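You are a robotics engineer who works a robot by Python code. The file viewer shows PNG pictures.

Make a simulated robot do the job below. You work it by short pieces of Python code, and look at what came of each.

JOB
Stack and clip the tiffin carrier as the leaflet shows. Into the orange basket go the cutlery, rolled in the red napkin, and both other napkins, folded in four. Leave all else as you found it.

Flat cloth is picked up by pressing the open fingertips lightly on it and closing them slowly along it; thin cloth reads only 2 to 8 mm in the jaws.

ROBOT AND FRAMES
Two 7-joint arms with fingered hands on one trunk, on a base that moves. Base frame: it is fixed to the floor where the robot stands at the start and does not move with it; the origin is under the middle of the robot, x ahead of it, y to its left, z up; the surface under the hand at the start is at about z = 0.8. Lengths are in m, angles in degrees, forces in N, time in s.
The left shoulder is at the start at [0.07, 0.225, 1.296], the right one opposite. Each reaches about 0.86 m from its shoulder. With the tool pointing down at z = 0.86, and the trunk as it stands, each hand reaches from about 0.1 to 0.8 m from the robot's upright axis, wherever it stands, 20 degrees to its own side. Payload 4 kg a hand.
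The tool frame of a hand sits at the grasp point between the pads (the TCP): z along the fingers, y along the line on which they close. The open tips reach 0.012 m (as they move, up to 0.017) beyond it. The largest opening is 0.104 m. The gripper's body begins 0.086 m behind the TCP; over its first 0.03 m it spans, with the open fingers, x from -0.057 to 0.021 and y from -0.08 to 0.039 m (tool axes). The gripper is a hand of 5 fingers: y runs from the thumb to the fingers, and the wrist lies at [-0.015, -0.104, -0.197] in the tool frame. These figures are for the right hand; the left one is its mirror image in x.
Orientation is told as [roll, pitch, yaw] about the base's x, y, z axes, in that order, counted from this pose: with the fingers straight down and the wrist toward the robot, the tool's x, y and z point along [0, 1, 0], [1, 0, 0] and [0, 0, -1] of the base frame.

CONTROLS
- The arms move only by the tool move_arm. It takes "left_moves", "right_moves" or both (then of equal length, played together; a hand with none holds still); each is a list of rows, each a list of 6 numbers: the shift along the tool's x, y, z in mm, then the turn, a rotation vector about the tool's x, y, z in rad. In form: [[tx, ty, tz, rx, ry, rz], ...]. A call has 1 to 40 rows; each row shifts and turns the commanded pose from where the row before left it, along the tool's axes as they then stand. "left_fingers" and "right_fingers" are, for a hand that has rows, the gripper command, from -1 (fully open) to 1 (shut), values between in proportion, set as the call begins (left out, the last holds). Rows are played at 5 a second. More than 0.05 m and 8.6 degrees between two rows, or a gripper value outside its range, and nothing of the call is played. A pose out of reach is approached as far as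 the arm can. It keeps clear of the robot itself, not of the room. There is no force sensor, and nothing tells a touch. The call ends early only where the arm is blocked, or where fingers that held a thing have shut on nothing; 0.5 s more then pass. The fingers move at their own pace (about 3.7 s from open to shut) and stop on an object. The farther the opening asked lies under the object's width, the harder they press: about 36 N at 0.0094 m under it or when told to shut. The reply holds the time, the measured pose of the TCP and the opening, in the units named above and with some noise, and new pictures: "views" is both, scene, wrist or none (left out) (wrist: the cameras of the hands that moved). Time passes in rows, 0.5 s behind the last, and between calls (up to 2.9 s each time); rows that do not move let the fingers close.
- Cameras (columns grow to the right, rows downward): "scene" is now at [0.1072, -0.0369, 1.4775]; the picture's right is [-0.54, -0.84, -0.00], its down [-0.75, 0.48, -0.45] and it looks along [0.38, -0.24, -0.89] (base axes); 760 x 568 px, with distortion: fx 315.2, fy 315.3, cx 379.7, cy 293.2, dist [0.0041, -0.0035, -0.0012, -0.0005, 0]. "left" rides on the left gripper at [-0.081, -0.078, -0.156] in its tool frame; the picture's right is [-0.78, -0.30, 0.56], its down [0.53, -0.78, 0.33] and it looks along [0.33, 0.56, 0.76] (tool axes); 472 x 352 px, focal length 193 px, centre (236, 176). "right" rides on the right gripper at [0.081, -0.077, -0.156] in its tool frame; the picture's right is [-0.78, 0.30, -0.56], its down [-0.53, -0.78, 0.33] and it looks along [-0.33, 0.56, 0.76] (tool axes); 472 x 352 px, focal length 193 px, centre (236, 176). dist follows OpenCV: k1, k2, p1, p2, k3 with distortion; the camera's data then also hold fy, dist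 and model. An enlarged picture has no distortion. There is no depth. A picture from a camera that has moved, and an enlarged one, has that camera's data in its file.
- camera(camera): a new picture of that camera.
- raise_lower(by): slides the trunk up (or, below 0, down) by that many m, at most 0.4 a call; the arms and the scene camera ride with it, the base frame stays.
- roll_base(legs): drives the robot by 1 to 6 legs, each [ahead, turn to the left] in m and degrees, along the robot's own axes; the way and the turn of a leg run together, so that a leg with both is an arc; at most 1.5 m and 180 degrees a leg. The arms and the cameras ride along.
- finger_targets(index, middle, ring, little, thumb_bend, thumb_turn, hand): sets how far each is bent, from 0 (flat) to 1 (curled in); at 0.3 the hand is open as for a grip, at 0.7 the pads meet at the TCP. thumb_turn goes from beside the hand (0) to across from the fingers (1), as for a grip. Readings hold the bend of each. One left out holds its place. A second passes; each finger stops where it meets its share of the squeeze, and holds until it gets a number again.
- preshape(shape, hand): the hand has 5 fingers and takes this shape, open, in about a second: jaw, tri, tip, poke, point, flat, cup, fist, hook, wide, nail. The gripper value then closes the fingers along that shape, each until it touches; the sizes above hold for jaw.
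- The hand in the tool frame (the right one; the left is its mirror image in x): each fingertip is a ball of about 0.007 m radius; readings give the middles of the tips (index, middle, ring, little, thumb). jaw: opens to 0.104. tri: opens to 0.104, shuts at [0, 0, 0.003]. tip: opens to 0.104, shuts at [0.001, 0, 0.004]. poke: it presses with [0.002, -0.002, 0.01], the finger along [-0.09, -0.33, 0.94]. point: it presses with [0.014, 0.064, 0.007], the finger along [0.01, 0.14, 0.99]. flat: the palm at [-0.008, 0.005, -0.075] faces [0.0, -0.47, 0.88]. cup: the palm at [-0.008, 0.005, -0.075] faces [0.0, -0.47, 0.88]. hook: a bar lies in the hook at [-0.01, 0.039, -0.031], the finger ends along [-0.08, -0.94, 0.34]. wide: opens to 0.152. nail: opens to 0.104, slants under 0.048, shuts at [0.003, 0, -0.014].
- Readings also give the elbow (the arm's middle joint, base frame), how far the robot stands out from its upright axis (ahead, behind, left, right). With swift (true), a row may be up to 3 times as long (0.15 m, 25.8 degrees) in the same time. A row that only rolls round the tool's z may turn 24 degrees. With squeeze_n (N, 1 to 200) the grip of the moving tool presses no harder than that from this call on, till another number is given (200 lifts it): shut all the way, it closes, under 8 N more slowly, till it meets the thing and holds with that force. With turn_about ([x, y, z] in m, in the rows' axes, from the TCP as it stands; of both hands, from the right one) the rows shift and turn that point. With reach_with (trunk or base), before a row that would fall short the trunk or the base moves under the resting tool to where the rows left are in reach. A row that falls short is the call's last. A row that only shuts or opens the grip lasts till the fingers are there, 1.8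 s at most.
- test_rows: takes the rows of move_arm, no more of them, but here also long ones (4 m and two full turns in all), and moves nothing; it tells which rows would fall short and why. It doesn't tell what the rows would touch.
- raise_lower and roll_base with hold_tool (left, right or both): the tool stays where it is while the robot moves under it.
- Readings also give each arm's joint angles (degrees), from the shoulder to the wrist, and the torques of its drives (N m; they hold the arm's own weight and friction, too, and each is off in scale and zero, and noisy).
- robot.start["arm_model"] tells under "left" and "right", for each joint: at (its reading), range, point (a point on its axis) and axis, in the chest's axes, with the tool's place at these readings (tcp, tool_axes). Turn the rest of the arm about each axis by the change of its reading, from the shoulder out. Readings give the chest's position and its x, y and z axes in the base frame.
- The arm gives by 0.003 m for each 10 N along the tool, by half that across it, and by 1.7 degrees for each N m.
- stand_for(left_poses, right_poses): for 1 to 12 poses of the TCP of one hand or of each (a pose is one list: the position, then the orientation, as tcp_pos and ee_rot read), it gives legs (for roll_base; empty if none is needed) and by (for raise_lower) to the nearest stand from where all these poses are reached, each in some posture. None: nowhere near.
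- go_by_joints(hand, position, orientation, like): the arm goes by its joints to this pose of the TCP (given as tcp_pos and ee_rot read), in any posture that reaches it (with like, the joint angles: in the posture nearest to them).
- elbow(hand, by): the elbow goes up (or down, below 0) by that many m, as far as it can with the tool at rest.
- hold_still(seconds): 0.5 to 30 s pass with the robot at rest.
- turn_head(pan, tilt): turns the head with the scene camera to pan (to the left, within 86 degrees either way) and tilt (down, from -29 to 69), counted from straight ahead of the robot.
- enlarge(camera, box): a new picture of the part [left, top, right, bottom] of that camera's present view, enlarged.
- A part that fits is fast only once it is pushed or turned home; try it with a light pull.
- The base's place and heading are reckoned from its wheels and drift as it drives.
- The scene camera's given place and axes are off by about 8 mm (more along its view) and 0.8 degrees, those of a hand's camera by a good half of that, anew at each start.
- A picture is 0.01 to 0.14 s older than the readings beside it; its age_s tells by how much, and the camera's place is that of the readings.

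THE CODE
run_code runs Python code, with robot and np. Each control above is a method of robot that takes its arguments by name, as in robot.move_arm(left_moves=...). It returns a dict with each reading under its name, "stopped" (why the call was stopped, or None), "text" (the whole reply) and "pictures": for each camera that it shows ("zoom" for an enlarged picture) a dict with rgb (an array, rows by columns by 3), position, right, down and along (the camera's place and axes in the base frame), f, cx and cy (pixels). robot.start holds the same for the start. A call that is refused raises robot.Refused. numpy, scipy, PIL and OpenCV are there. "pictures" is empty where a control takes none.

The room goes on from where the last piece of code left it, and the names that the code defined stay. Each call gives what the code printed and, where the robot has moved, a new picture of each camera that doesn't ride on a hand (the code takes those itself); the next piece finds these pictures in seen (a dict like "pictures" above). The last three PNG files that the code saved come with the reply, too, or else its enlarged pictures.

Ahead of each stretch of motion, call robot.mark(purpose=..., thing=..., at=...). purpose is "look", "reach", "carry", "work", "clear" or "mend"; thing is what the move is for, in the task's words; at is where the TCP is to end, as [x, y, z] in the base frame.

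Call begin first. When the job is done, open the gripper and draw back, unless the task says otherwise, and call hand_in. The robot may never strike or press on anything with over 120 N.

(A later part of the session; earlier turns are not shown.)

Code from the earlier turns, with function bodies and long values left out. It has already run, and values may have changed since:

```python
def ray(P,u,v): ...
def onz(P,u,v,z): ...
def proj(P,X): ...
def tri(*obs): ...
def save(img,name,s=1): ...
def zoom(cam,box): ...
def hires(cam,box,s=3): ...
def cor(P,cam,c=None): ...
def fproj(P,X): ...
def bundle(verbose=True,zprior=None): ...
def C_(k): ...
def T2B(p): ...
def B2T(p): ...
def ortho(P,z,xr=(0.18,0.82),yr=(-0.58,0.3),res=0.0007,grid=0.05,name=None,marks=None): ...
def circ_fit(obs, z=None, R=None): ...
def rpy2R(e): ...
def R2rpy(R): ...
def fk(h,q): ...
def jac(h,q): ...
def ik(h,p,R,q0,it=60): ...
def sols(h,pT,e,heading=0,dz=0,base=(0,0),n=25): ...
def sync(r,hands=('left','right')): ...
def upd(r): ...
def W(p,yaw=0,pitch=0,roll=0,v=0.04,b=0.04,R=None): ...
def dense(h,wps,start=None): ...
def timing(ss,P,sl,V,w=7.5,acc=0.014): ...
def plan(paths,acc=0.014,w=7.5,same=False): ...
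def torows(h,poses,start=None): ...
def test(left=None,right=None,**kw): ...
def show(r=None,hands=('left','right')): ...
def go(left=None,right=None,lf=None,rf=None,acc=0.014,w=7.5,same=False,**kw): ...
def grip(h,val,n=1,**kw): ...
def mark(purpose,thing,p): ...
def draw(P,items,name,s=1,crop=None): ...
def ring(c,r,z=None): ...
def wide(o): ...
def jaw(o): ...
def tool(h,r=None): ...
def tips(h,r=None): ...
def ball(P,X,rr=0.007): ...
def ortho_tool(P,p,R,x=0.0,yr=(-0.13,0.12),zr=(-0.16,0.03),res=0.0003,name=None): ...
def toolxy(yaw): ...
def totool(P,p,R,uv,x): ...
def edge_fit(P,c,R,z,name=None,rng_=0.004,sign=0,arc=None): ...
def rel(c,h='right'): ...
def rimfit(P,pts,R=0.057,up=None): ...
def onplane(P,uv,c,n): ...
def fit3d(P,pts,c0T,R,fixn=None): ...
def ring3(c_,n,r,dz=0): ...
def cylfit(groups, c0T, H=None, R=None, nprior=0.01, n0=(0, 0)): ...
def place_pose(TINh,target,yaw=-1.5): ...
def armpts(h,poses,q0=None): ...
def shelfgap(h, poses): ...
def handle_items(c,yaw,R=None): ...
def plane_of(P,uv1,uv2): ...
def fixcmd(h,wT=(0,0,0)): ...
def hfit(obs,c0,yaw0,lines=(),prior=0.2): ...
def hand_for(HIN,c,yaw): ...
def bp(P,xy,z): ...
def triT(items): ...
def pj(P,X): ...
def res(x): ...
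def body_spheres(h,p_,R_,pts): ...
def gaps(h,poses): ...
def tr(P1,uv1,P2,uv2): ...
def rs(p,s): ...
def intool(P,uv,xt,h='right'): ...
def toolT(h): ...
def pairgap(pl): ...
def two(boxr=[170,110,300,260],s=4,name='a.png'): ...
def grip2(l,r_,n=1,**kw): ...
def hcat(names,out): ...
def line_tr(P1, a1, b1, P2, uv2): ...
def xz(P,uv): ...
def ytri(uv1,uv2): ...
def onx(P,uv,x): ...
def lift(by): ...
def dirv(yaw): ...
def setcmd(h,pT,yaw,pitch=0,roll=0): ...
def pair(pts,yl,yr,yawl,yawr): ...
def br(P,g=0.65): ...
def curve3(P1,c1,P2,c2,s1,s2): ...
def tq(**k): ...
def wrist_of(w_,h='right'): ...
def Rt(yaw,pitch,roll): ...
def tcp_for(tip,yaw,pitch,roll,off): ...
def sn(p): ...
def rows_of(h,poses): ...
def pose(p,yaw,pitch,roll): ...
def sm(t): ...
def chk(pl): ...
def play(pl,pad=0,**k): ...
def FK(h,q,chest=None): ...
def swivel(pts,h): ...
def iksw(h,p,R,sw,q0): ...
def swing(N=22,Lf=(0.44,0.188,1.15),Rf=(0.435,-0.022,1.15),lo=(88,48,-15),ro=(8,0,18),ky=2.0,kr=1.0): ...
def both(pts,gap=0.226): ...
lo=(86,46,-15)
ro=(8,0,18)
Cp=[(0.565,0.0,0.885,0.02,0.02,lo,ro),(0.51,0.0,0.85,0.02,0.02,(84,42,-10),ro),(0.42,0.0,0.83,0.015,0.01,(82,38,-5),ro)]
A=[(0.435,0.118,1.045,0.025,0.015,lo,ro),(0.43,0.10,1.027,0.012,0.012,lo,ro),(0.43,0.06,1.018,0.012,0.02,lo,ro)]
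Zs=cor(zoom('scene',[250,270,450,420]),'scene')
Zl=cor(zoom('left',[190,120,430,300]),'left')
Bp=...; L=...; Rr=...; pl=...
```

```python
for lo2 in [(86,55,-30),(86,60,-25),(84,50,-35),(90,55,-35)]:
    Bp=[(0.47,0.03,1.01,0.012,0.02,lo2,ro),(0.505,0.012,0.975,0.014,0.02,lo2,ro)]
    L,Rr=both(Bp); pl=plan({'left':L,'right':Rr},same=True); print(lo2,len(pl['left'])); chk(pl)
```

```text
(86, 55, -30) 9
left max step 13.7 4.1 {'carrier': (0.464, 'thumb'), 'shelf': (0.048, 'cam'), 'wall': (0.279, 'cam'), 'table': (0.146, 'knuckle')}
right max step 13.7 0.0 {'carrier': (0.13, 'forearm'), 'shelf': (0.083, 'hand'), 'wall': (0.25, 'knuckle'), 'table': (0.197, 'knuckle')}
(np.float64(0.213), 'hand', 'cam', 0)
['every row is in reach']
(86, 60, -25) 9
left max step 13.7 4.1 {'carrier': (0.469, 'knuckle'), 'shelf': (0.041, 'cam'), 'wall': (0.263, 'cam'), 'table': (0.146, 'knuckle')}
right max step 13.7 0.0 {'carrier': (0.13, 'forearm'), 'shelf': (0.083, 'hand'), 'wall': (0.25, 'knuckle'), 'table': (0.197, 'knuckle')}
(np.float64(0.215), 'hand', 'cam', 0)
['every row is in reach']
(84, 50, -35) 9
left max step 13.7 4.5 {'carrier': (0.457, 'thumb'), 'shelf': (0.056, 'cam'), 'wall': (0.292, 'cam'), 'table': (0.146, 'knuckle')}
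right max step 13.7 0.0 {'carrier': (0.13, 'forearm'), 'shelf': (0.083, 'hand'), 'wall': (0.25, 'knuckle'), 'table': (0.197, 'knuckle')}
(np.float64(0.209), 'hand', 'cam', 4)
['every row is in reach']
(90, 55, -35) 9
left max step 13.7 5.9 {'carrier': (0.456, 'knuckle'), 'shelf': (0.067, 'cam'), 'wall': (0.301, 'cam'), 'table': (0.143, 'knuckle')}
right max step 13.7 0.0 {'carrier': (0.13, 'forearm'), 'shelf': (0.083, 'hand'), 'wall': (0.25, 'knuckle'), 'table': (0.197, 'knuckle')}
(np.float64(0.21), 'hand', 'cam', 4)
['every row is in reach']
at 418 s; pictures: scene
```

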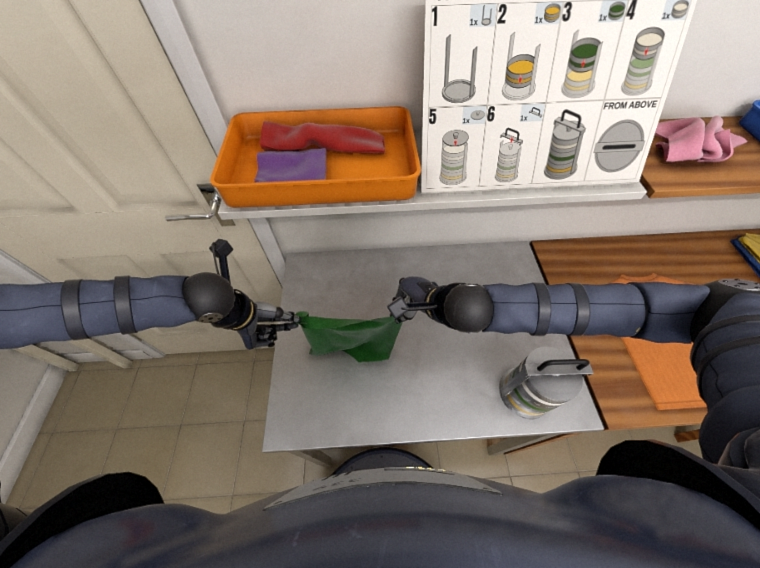

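```python
lo2=(87,55,-33)
Bp=[(0.455,0.045,1.028,0.011,0.015,lo2,ro),(0.497,0.02,1.014,0.013,0.02,lo2,ro)]
L,Rr=both(Bp); pl=plan({'left':L,'right':Rr},same=True); chk(pl)
g=gaps('left',pl['left'])
if g['shelf'][0]>0.028:
    r=play(pl)
    Zs=cor(zoom('scene',[260,250,460,400]),'scene'); save(br(Zs,0.7),'z2.png',1.5)
    Zl=cor(zoom('left',[180,60,472,300]),'left'); save(br(Zl,0.7),'z.png',2)
```

```text
left max step 12.2 7.1 {'carrier': (0.467, 'knuckle'), 'shelf': (0.055, 'cam'), 'wall': (0.298, 'cam'), 'table': (0.183, 'knuckle')}
right max step 12.2 0.0 {'carrier': (0.156, 'forearm'), 'shelf': (0.061, 'hand'), 'wall': (0.258, 'knuckle'), 'table': (0.236, 'knuckle')}
(np.float64(0.213), 'hand', 'cam', 0)
['every row is in reach']
left T [0.4997 0.1333 1.0127] rpy [-32.8  55.2  87.4] err mm [-0.3  0.3 -1.3] w 0.0 q [22.0, 43.7, -48.5, 113.8, 33.3, -67.0, 164.8] elb [0.18 0.44 1.18]
right T [ 0.4974 -0.0914  1.018 ] rpy [18.1  0.1  8. ] err mm [0.4 1.6 0. ] w 0.0 q [59.0, 46.2, -91.2, 110.4, 28.4, -46.8, 82.4] elb [ 0.28 -0.45  1.28]
t 420.1 chest z 1.4103 stopped None
at 421 s; pictures: scene, z2.png, z.png
```

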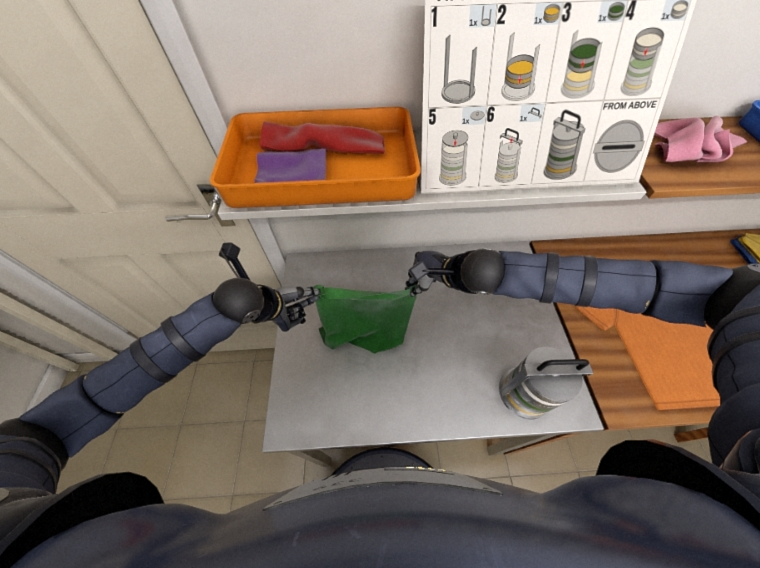

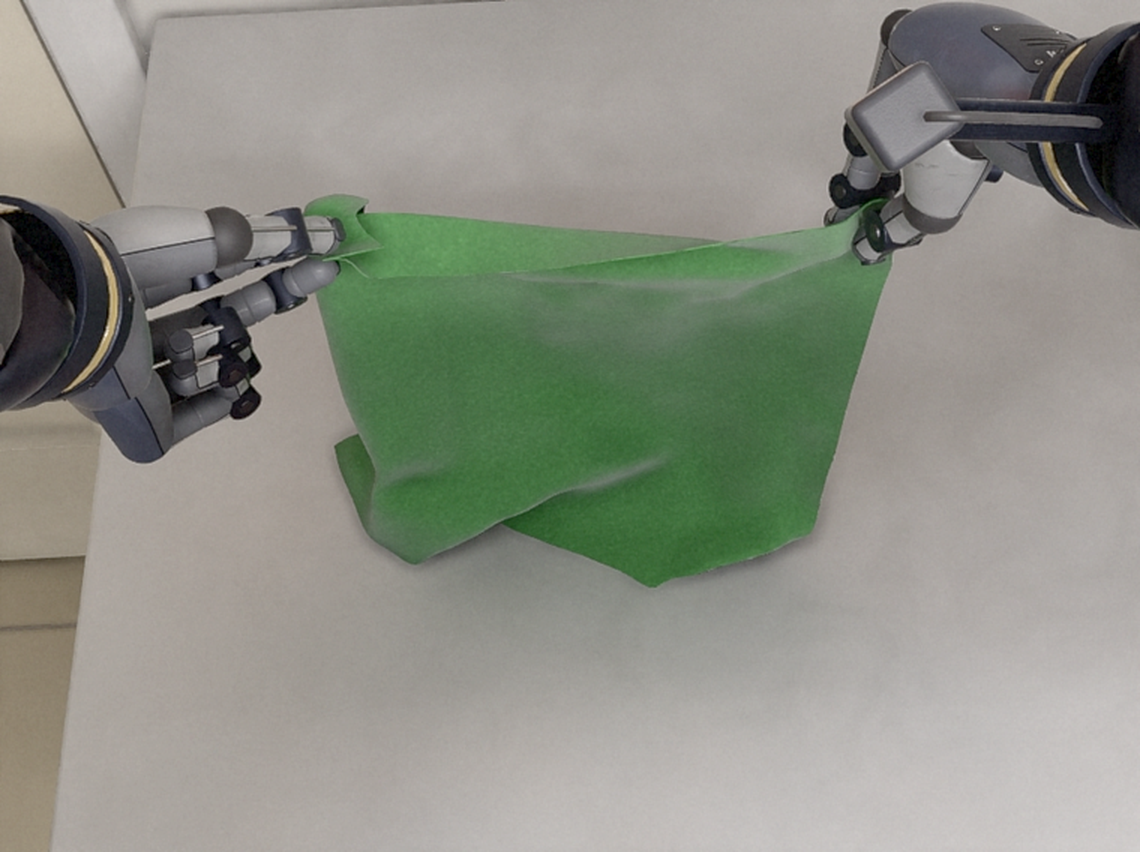

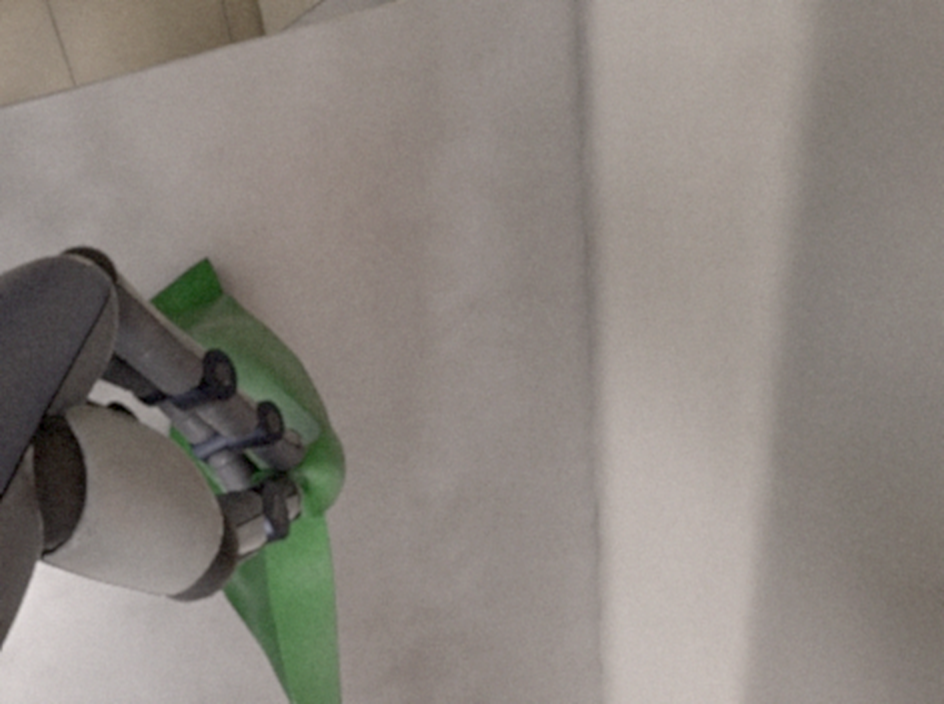

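```python
Bp=[(0.492,0.02,1.046,0.012,0.02,lo2,ro)]
L,Rr=both(Bp,gap=0.229); pl=plan({'left':L,'right':Rr},same=True); chk(pl)
r=play(pl)
Zs=cor(zoom('scene',[260,250,460,400]),'scene'); save(br(Zs,0.7),'z2.png',1.5)
Zl=cor(zoom('left',[180,100,380,280]),'left'); save(br(Zl,0.7),'z.png',2)
```

```text
left max step 10.7 0.0 {'carrier': (0.468, 'knuckle'), 'shelf': (0.056, 'cam'), 'wall': (0.299, 'cam'), 'table': (0.189, 'knuckle')}
right max step 10.7 0.0 {'carrier': (0.164, 'forearm'), 'shelf': (0.042, 'hand'), 'wall': (0.258, 'knuckle'), 'table': (0.241, 'knuckle')}
(np.float64(0.217), 'hand', 'cam', 0)
['every row is in reach']
left T [0.4947 0.1341 1.0456] rpy [-32.9  55.3  87.3] err mm [-0.3 -0.4 -0.4] w 0.0 q [18.4, 41.4, -39.7, 118.7, 34.1, -74.8, 161.2] elb [0.17 0.43 1.17]
right T [ 0.4924 -0.093   1.0506] rpy [18.1  0.1  8. ] err mm [0.4 1.5 0.6] w 0.0 q [62.1, 48.2, -90.3, 115.1, 31.9, -50.2, 81.8] elb [ 0.28 -0.46  1.3 ]
t 421.9 chest z 1.4101 stopped None
at 424 s; pictures: scene, z2.png, z.png
```

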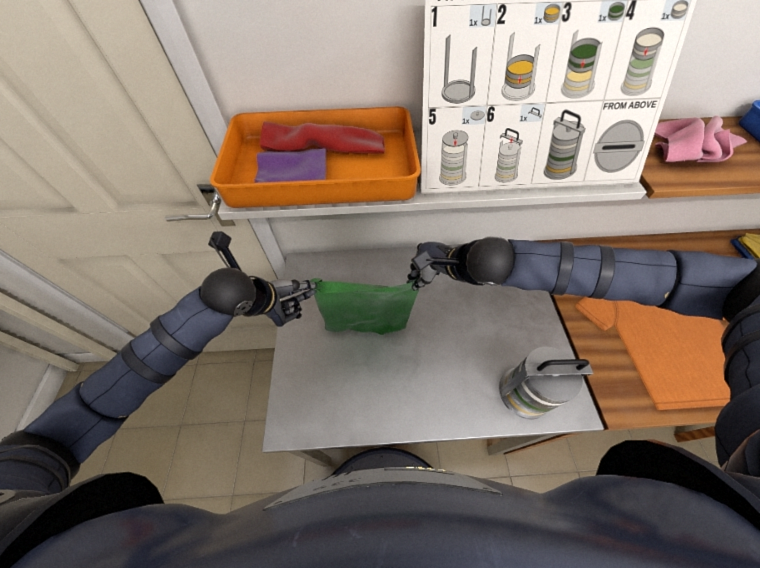

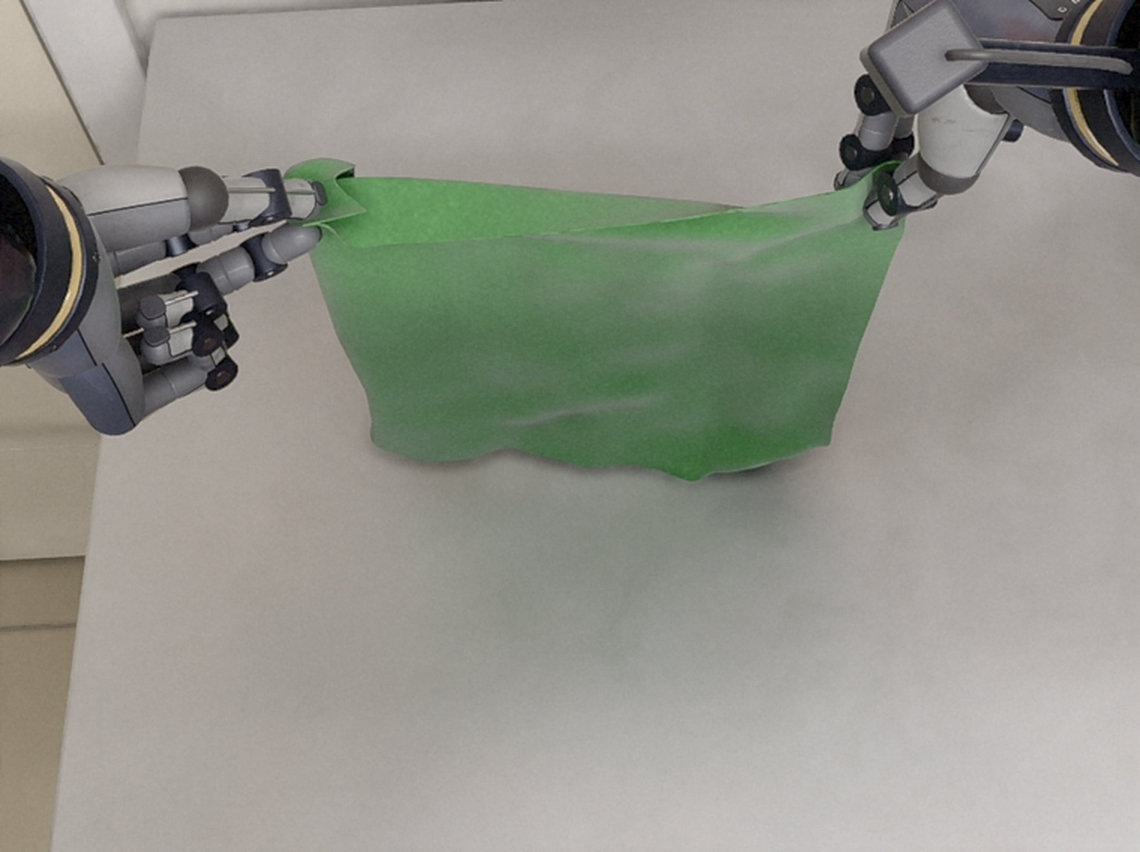

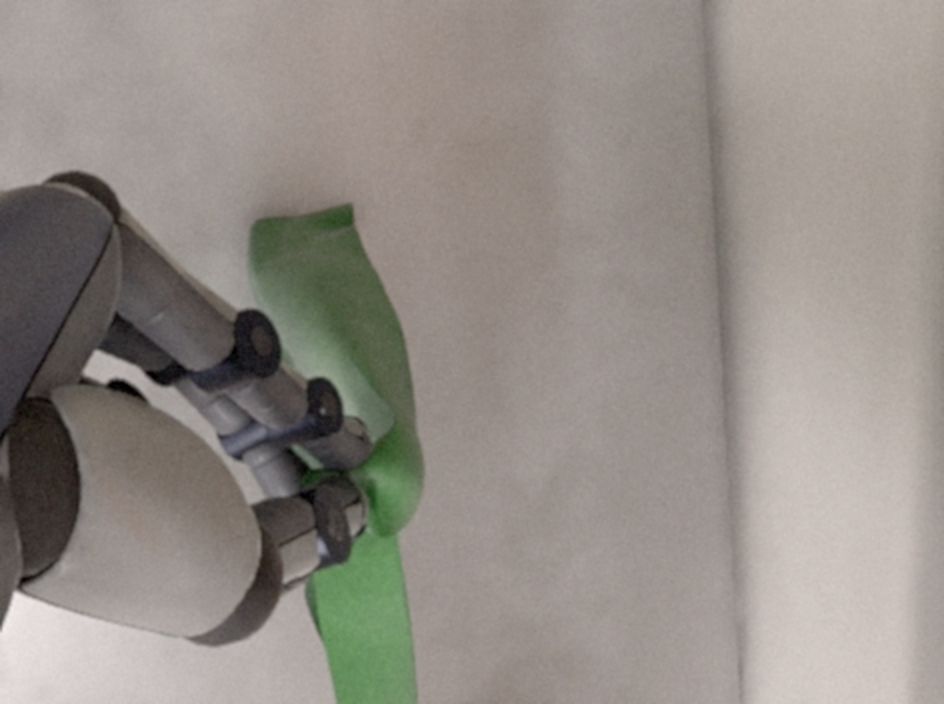

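```python
def both2(pts,gap=0.227):
    L=[];Rr=[]
    for (x,ym,z,ang,v,b,lo,ro) in pts:
        e=np.array([-np.sin(np.radians(ang)),np.cos(np.radians(ang)),0])*gap/2; M=np.array([x,ym,z])
        L.append(W(M+e,*lo,v=v,b=b)); Rr.append(W(M-e+np.array([0,0,0.004]),*ro,v=v,b=b))
    return L,Rr
lo3=(87,55,-28); ro3=(20,0,14)
S1=[(0.42,0.085,1.052,20,0.016,0.012,lo3,ro3),(0.425,0.08,1.036,20,0.010,0.01,lo3,ro3),(0.475,0.04,0.995,18,0.012,0.03,lo2,ro3),(0.54,0.025,0.945,8,0.016,0.02,lo2,(12,0,14))]
L,Rr=both2(S1); pl=plan({'left':L,'right':Rr},same=True); print(len(pl['left'])); chk(pl)
```

```text
23
left max step 16.1 0.8 {'carrier': (0.469, 'thumb'), 'shelf': (0.064, 'cam'), 'wall': (0.274, 'cam'), 'table': (0.114, 'knuckle')}
right max step 11.6 1.6 {'carrier': (0.133, 'forearm'), 'shelf': (0.042, 'hand'), 'wall': (0.196, 'knuckle'), 'table': (0.17, 'knuckle')}
(np.float64(0.208), 'thumb', 'cam', 21)
['every row is in reach']
at 424 s; pictures: scene
```

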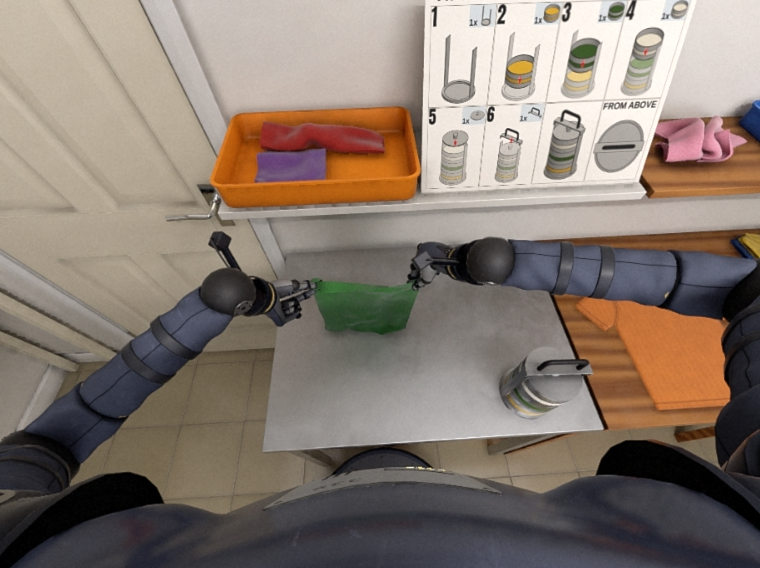

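```python
S1=[(0.46,0.05,1.062,9,0.016,0.02,lo3,ro3),(0.42,0.085,1.058,20,0.014,0.012,lo3,ro3),(0.425,0.08,1.036,20,0.009,0.01,lo3,ro3),(0.475,0.04,0.995,18,0.012,0.03,lo2,ro3),(0.54,0.025,0.945,8,0.016,0.02,lo2,(12,0,14))]
L,Rr=both2(S1); pl=plan({'left':L,'right':Rr},same=True); print(len(pl['left'])); chk(pl)
mark('work','green napkin',(0.556,-0.087,0.949))
r=play(pl)
Zs=cor(zoom('scene',[260,250,460,400]),'scene'); save(br(Zs,0.7),'z2.png',1.5)
Zl=cor(zoom('left',[100,60,400,300]),'left'); save(br(Zl,0.7),'z.png',2)
```

```text
25
left max step 15.7 1.3 {'carrier': (0.469, 'thumb'), 'shelf': (0.064, 'cam'), 'wall': (0.274, 'cam'), 'table': (0.114, 'knuckle')}
right max step 11.3 3.2 {'carrier': (0.133, 'forearm'), 'shelf': (0.04, 'hand'), 'wall': (0.196, 'knuckle'), 'table': (0.17, 'knuckle')}
(np.float64(0.208), 'thumb', 'cam', 23)
['every row is in reach']
left T [0.5244 0.1365 0.9434] rpy [-32.9  55.4  87.2] err mm [ 0.2 -0.9 -1.6] w 0.0 q [11.1, 29.5, -33.5, 99.2, 27.7, -63.1, 146.1] elb [0.14 0.38 1.13]
right T [ 0.5565 -0.0863  0.9492] rpy [14.3  0.2 12.1] err mm [0.7 1.1 0.2] w 0.0 q [58.9, 35.7, -94.8, 88.4, 32.7, -36.0, 71.9] elb [ 0.31 -0.4   1.26]
t 429.0 chest z 1.4105 stopped None
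at 429 s; pictures: scene, z2.png, z.png
```

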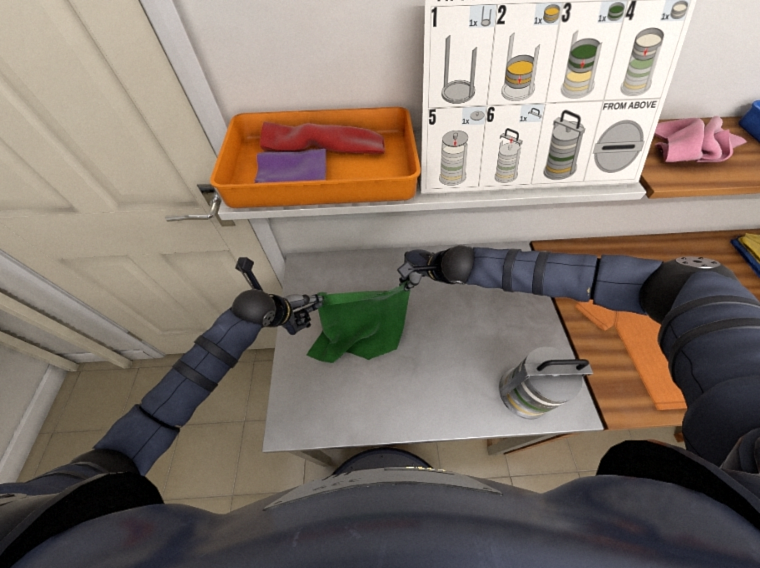

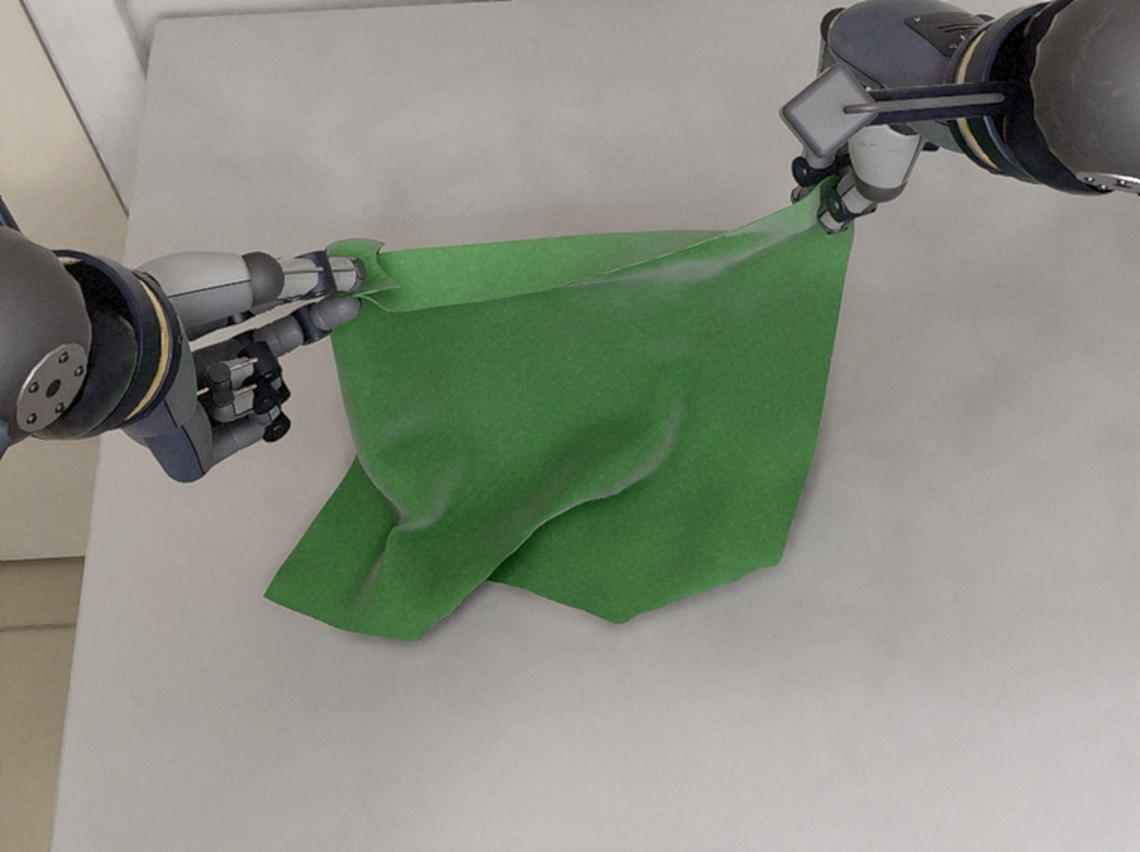

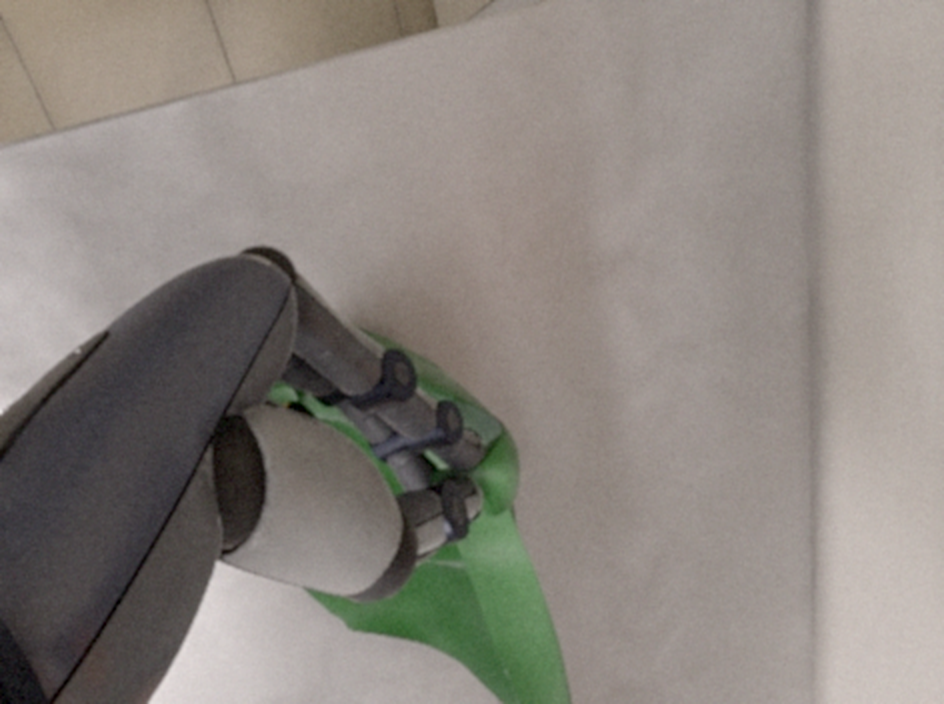

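```python
Zs2=cor(zoom('scene',[300,305,412,389]),'scene'); save(br(Zs2,0.55),'z2.png',1.5)
ortho(dict(Zs2,rgb=br(Zs2,0.6)),0.801,xr=(0.36,0.58),yr=(-0.12,0.22),res=0.0003,grid=0.02,name='o1.png')
rr=robot.camera(camera='right'); Pr=cor(rr['pictures']['right'],'right'); save(br(Pr,0.6),'r.png',2)
```

```text
at 429 s; pictures: z2.png, o1.png, r.png
```

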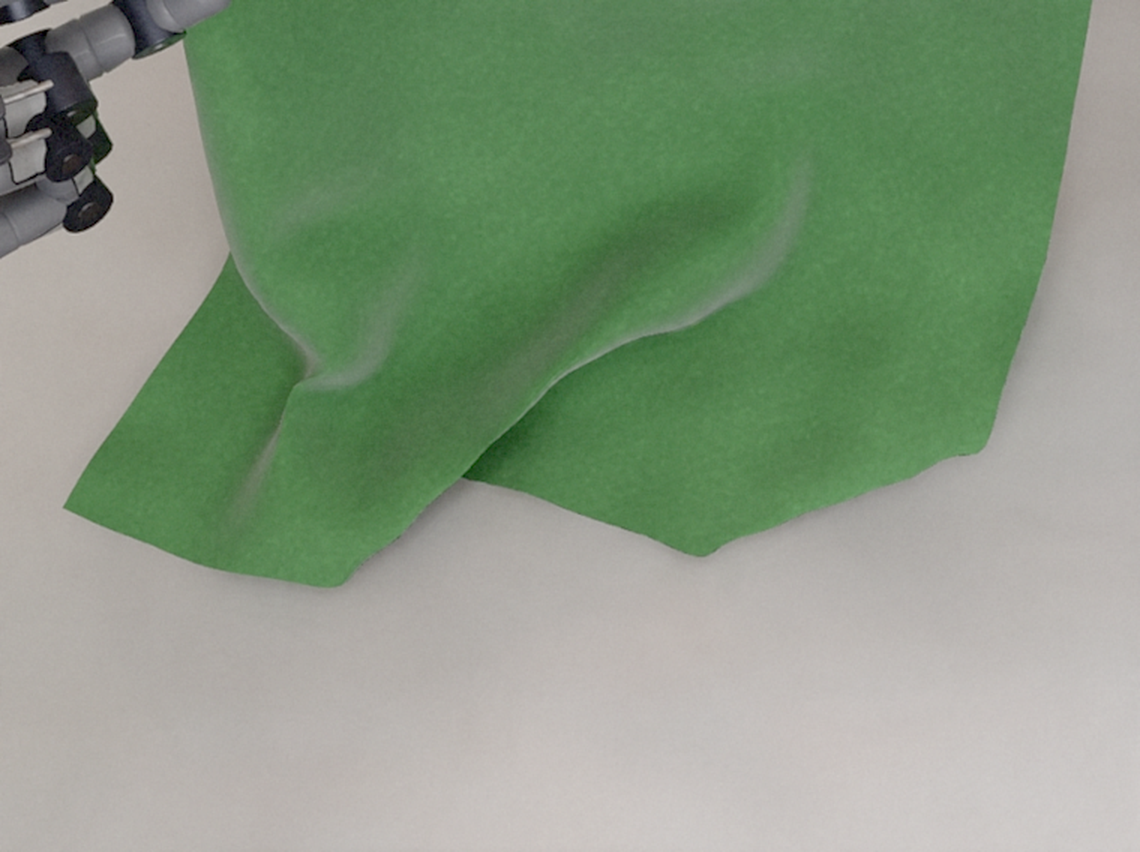

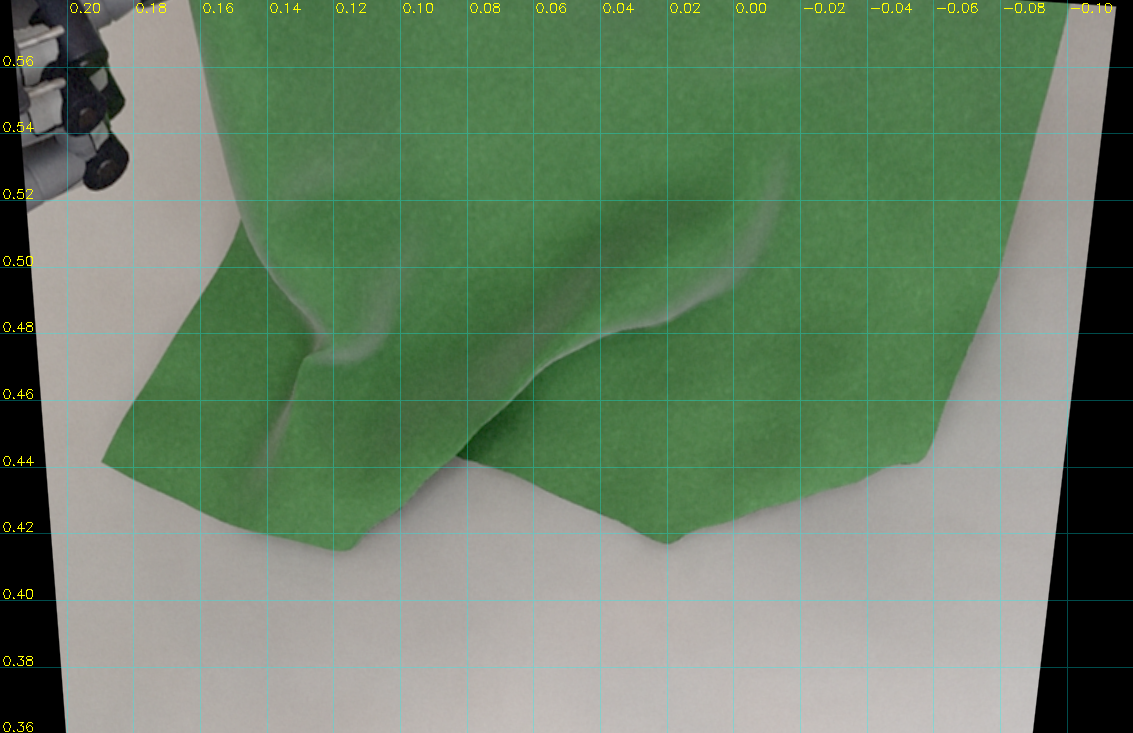

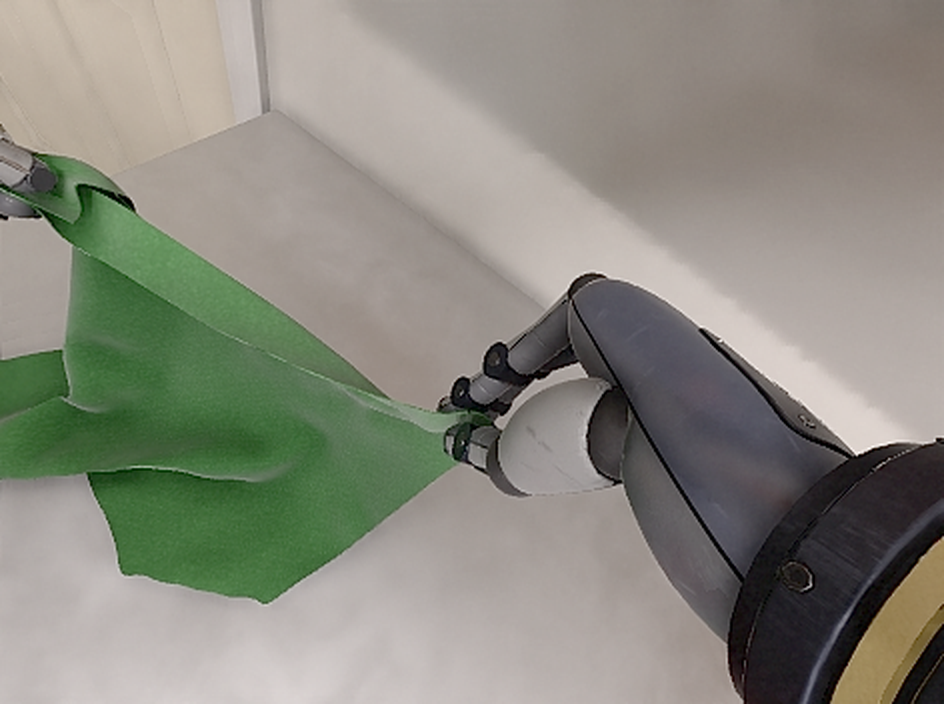

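```python
for loU,roU,xu in [((87,62,-42),(12,-35,14),0.545),((87,70,-45),(12,-40,14),0.56),((90,65,-50),(12,-35,20),0.55)]:
    U=[(xu,0.02,0.985,4,0.016,0.02,loU,roU),(xu,0.015,1.05,0,0.016,0.01,loU,roU)]
    L,Rr=both2(U); pl=plan({'left':L,'right':Rr},same=True); print(loU,roU,xu,len(pl['left'])); chk(pl)
```

```text
(87, 62, -42) (12, -35, 14) 0.545 10
left max step 15.9 2.4 {'carrier': (0.465, 'knuckle'), 'shelf': (0.036, 'cam'), 'wall': (0.275, 'cam'), 'table': (0.117, 'knuckle')}
right max step 15.9 7.4 {'carrier': (0.051, 'forearm'), 'shelf': (0.04, 'hand'), 'wall': (0.198, 'knuckle'), 'table': (0.176, 'knuckle')}
(np.float64(0.21), 'thumb', 'cam', 0)
['every row is in reach']
(87, 70, -45) (12, -40, 14) 0.56 11
left max step 15.4 3.5 {'carrier': (0.464, 'knuckle'), 'shelf': (0.029, 'cam'), 'wall': (0.264, 'thumb'), 'table': (0.116, 'knuckle')}
right max step 15.4 7.2 {'carrier': (0.032, 'forearm'), 'shelf': (0.036, 'hand'), 'wall': (0.197, 'knuckle'), 'table': (0.175, 'knuckle')}
(np.float64(0.21), 'thumb', 'cam', 0)
['every row is in reach']
(90, 65, -50) (12, -35, 20) 0.55 10
left max step 16.0 4.6 {'carrier': (0.454, 'knuckle'), 'shelf': (0.06, 'cam'), 'wall': (0.277, 'cam'), 'table': (0.117, 'knuckle')}
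right max step 16.0 7.5 {'carrier': (0.041, 'forearm'), 'shelf': (0.036, 'hand'), 'wall': (0.198, 'knuckle'), 'table': (0.175, 'knuckle')}
(np.float64(0.212), 'thumb', 'cam', 0)
['every row is in reach']
at 429 s; pictures: scene
```

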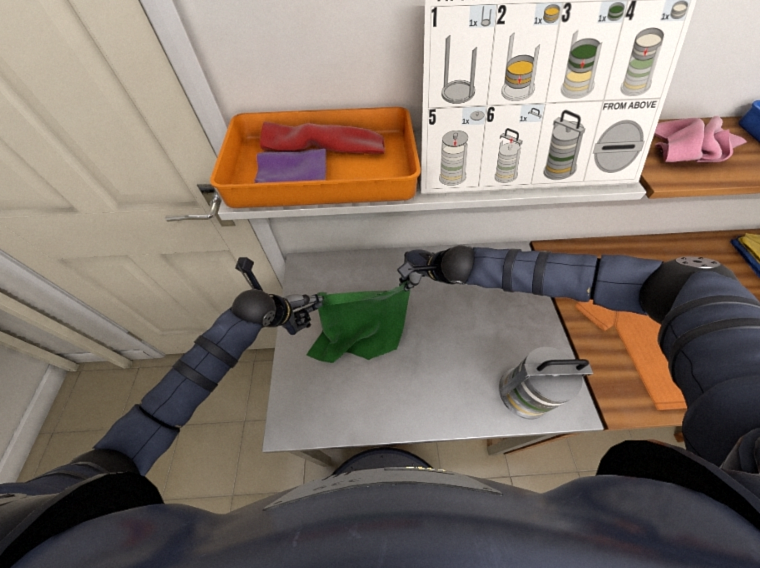

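```python
loU=(89,62,-45); roU=(10,-24,8)
U=[(0.535,0.022,1.0,4,0.018,0.02,(88,59,-40),(11,-12,11)),(0.53,0.02,1.052,0,0.018,0.01,loU,roU)]
L,Rr=both2(U); pl=plan({'left':L,'right':Rr},same=True); print(len(pl['left'])); chk(pl)
for loE,roE in [((84,45,-10),(15,25,0)),((84,45,-15),(25,20,-10)),((80,45,-5),(40,15,-5))]:
    D=[(0.522,0.025,1.034,0,0.014,0.01,loU,(10,-20,8)),(0.465,0.055,0.985,0,0.02,0.03,(87,57,-35),(12,-5,5)),(0.375,0.07,0.905,0,0.022,0.03,(85,50,-20),(roE[0],roE[1]*0.6,roE[2])),(0.295,0.07,0.835,0,0.02,0.01,loE,roE)]
    L,Rr=both2(U+D); pl=plan({'left':L,'right':Rr},same=True); print(loE,roE,len(pl['left'])); chk(pl)
```

```text
8
left max step 16.2 2.6 {'carrier': (0.461, 'knuckle'), 'shelf': (0.054, 'cam'), 'wall': (0.276, 'cam'), 'table': (0.119, 'knuckle')}
right max step 16.7 3.9 {'carrier': (0.132, 'forearm'), 'shelf': (0.037, 'hand'), 'wall': (0.198, 'knuckle'), 'table': (0.177, 'knuckle')}
(np.float64(0.189), 'hand', 'cam', 7)
['every row is in reach']
(84, 45, -10) (15, 25, 0) 24
left max step 21.5 3.2 {'carrier': (0.461, 'knuckle'), 'shelf': (0.054, 'cam'), 'wall': (0.276, 'cam'), 'table': (0.026, 'knuckle')}
right max step 21.5 4.1 {'carrier': (0.068, 'forearm'), 'shelf': (0.038, 'hand'), 'wall': (0.198, 'knuckle'), 'table': (0.052, 'knuckle')}
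(np.float64(0.152), 'hand', 'cam', 23)
['every row is in reach']
(84, 45, -15) (25, 20, -10) 24
left max step 21.5 3.2 {'carrier': (0.461, 'knuckle'), 'shelf': (0.054, 'cam'), 'wall': (0.276, 'cam'), 'table': (0.023, 'knuckle')}
right max step 21.5 4.7 {'carrier': (0.074, 'forearm'), 'shelf': (0.038, 'hand'), 'wall': (0.198, 'knuckle'), 'table': (0.056, 'knuckle')}
(np.float64(0.14), 'hand', 'cam', 23)
['every row is in reach']
(80, 45, -5) (40, 15, -5) 24
left max step 21.5 3.6 {'carrier': (0.461, 'knuckle'), 'shelf': (0.054, 'cam'), 'wall': (0.276, 'cam'), 'table': (0.028, 'knuckle')}
right max step 21.5 5.9 {'carrier': (0.072, 'forearm'), 'shelf': (0.038, 'hand'), 'wall': (0.198, 'knuckle'), 'table': (0.061, 'knuckle')}
(np.float64(0.171), 'thumb', 'hand', 23)
['every row is in reach']
at 429 s; pictures: scene
```

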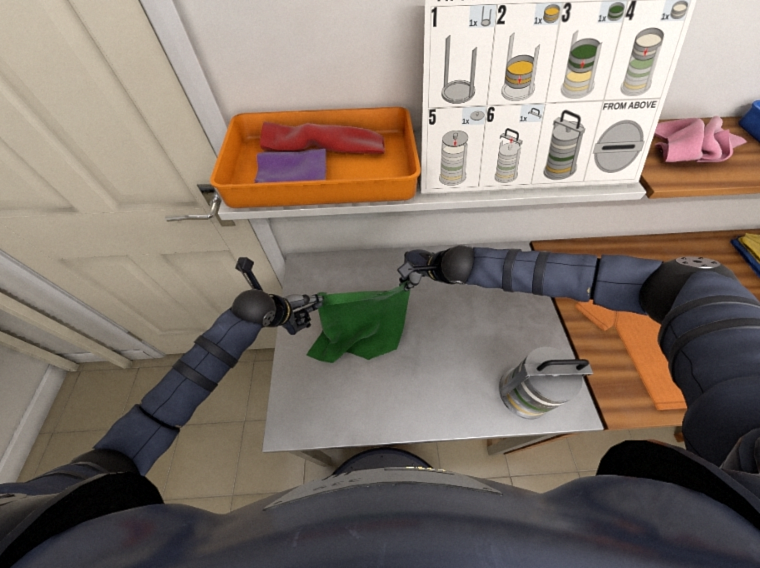

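```python
U=[(0.535,0.022,1.0,4,0.018,0.02,(88,59,-40),(11,-12,11)),(0.528,0.02,1.056,0,0.016,0.01,loU,roU)]
L,Rr=both2(U); pl=plan({'left':L,'right':Rr},same=True)
mark('work','green napkin',(0.295,-0.043,0.84))
r=play(pl,pad=1)
Zs=cor(zoom('scene',[260,230,460,380]),'scene'); save(br(Zs,0.7),'z2.png',1.5)
rr=robot.camera(camera='left'); Pl=cor(rr['pictures']['left'],'left'); save(br(Pl,0.7),'l.png',2)
```

```text
left T [0.5279 0.1337 1.0545] rpy [-44.7  62.2  89.3] err mm [-0.1  0.2 -1.5] w 0.0 q [4.8, 19.2, -18.1, 117.0, 18.7, -76.9, 151.6] elb [0.12 0.33 1.1 ]
right T [ 0.5278 -0.0921  1.0607] rpy [  8.2 -23.9   9.8] err mm [-0.2  1.4  0.7] w 0.0 q [50.0, 45.9, -85.4, 116.9, -7.1, -55.4, 89.0] elb [ 0.26 -0.45  1.25]
t 431.4 chest z 1.4095 stopped None
at 433 s; pictures: scene, z2.png, l.png
```

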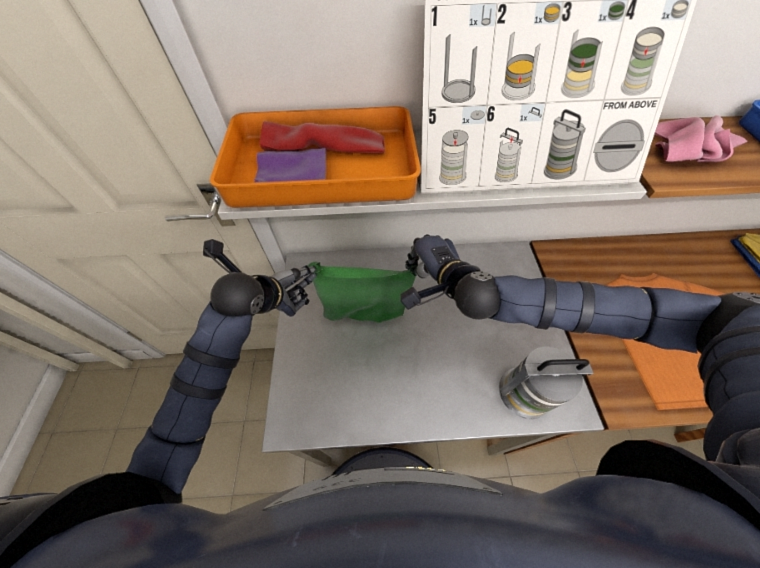

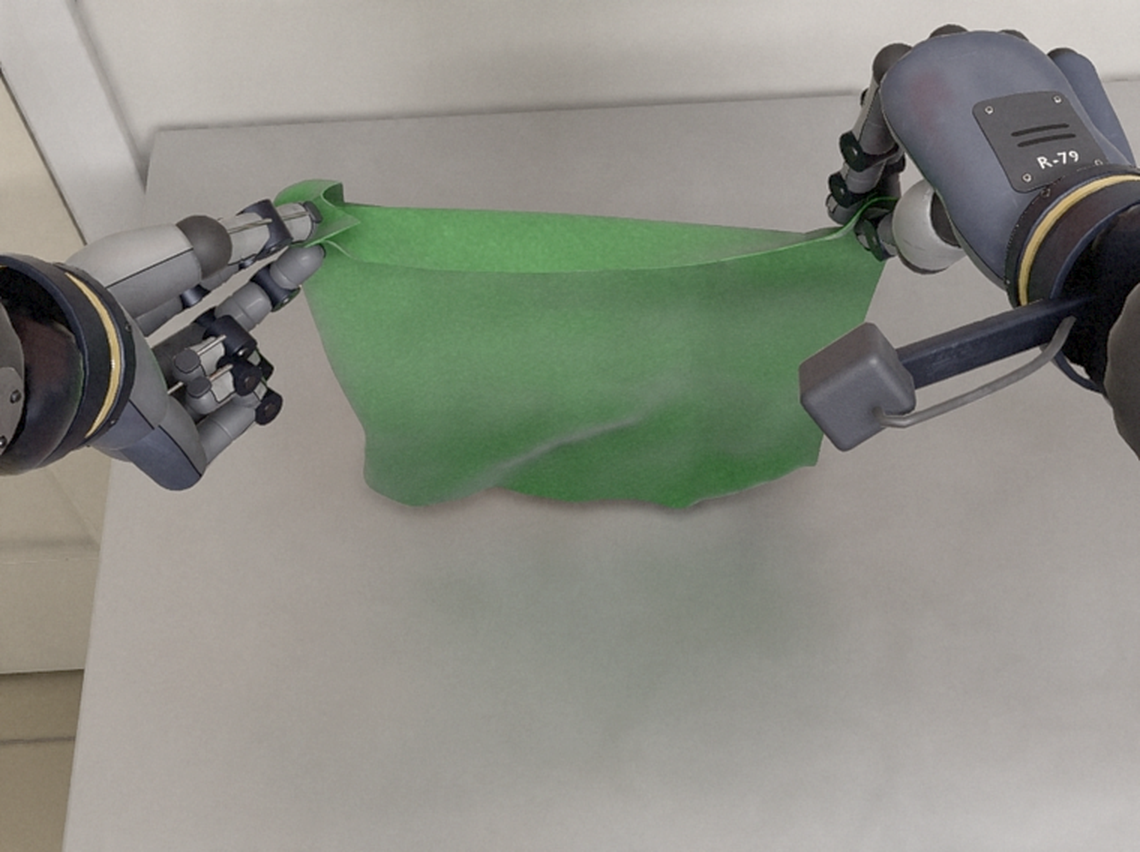

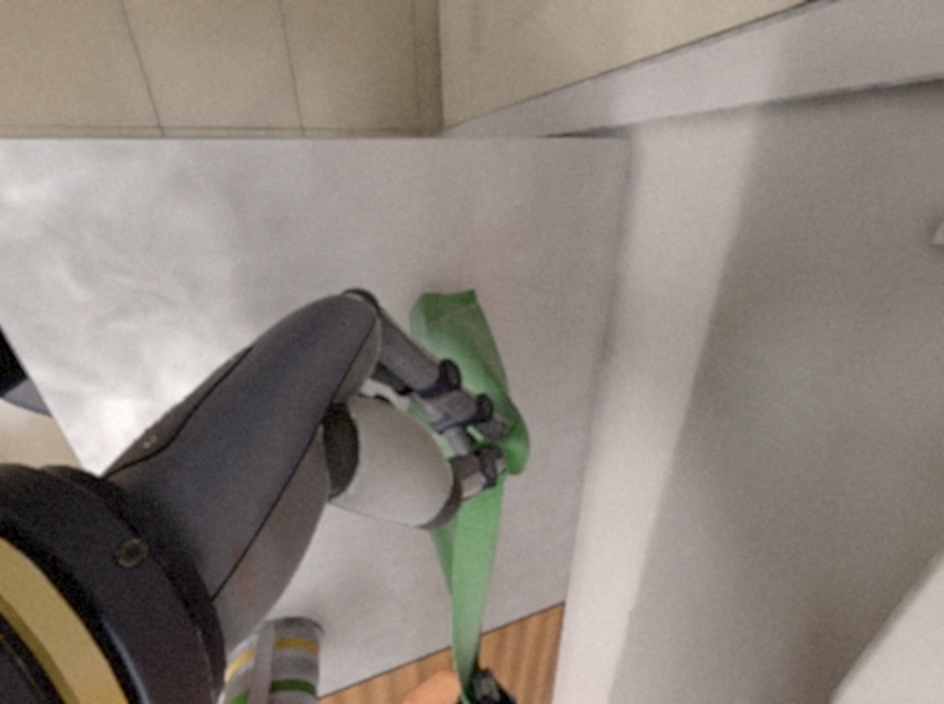

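```python
loE,roE=(84,45,-12),(22,22,-3)
D=[(0.503,0.032,1.03,0,0.012,0.015,loU,(10,-18,8)),(0.455,0.058,0.985,0,0.016,0.03,(87,57,-35),(12,-5,5)),(0.375,0.072,0.908,0,0.02,0.03,(85,50,-22),(18,12,0)),(0.30,0.072,0.84,0,0.018,0.01,loE,roE)]
L,Rr=both2(D); pl=plan({'left':L,'right':Rr},same=True); chk(pl)
r=play(pl)
Zs=cor(zoom('scene',[250,280,450,430]),'scene'); save(br(Zs,0.7),'z2.png',1.5)
rr=robot.camera(camera='left'); Pl=cor(rr['pictures']['left'],'left'); save(br(Pl,0.7),'l.png',2)
rr=robot.camera(camera='right'); Pr=cor(rr['pictures']['right'],'right'); save(br(Pr,0.7),'r.png',2)
```

```text
left max step 19.9 2.9 {'carrier': (0.461, 'knuckle'), 'shelf': (0.071, 'cam'), 'wall': (0.301, 'thumb'), 'table': (0.03, 'knuckle')}
right max step 19.9 3.4 {'carrier': (0.073, 'forearm'), 'shelf': (0.041, 'hand'), 'wall': (0.25, 'knuckle'), 'table': (0.06, 'knuckle')}
(np.float64(0.151), 'hand', 'cam', 19)
['every row is in reach']
left T [0.2997 0.1839 0.8389] rpy [-12.2  45.3  84.2] err mm [-0.3 -1.6 -1.1] w 0.0 q [-18.1, 36.3, -27.9, 108.6, 23.6, -62.4, 126.3] elb [0.   0.41 1.15]
right T [ 0.2995 -0.0409  0.8448] rpy [-3.  21.8 21.9] err mm [-0.5  0.6  0.8] w 0.0 q [41.9, 24.3, -102.8, 101.1, 21.7, -69.6, 72.7] elb [ 0.27 -0.34  1.18]
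t 438.9 chest z 1.4104 stopped None
at 439 s; pictures: scene, z2.png, l.png, r.png
```

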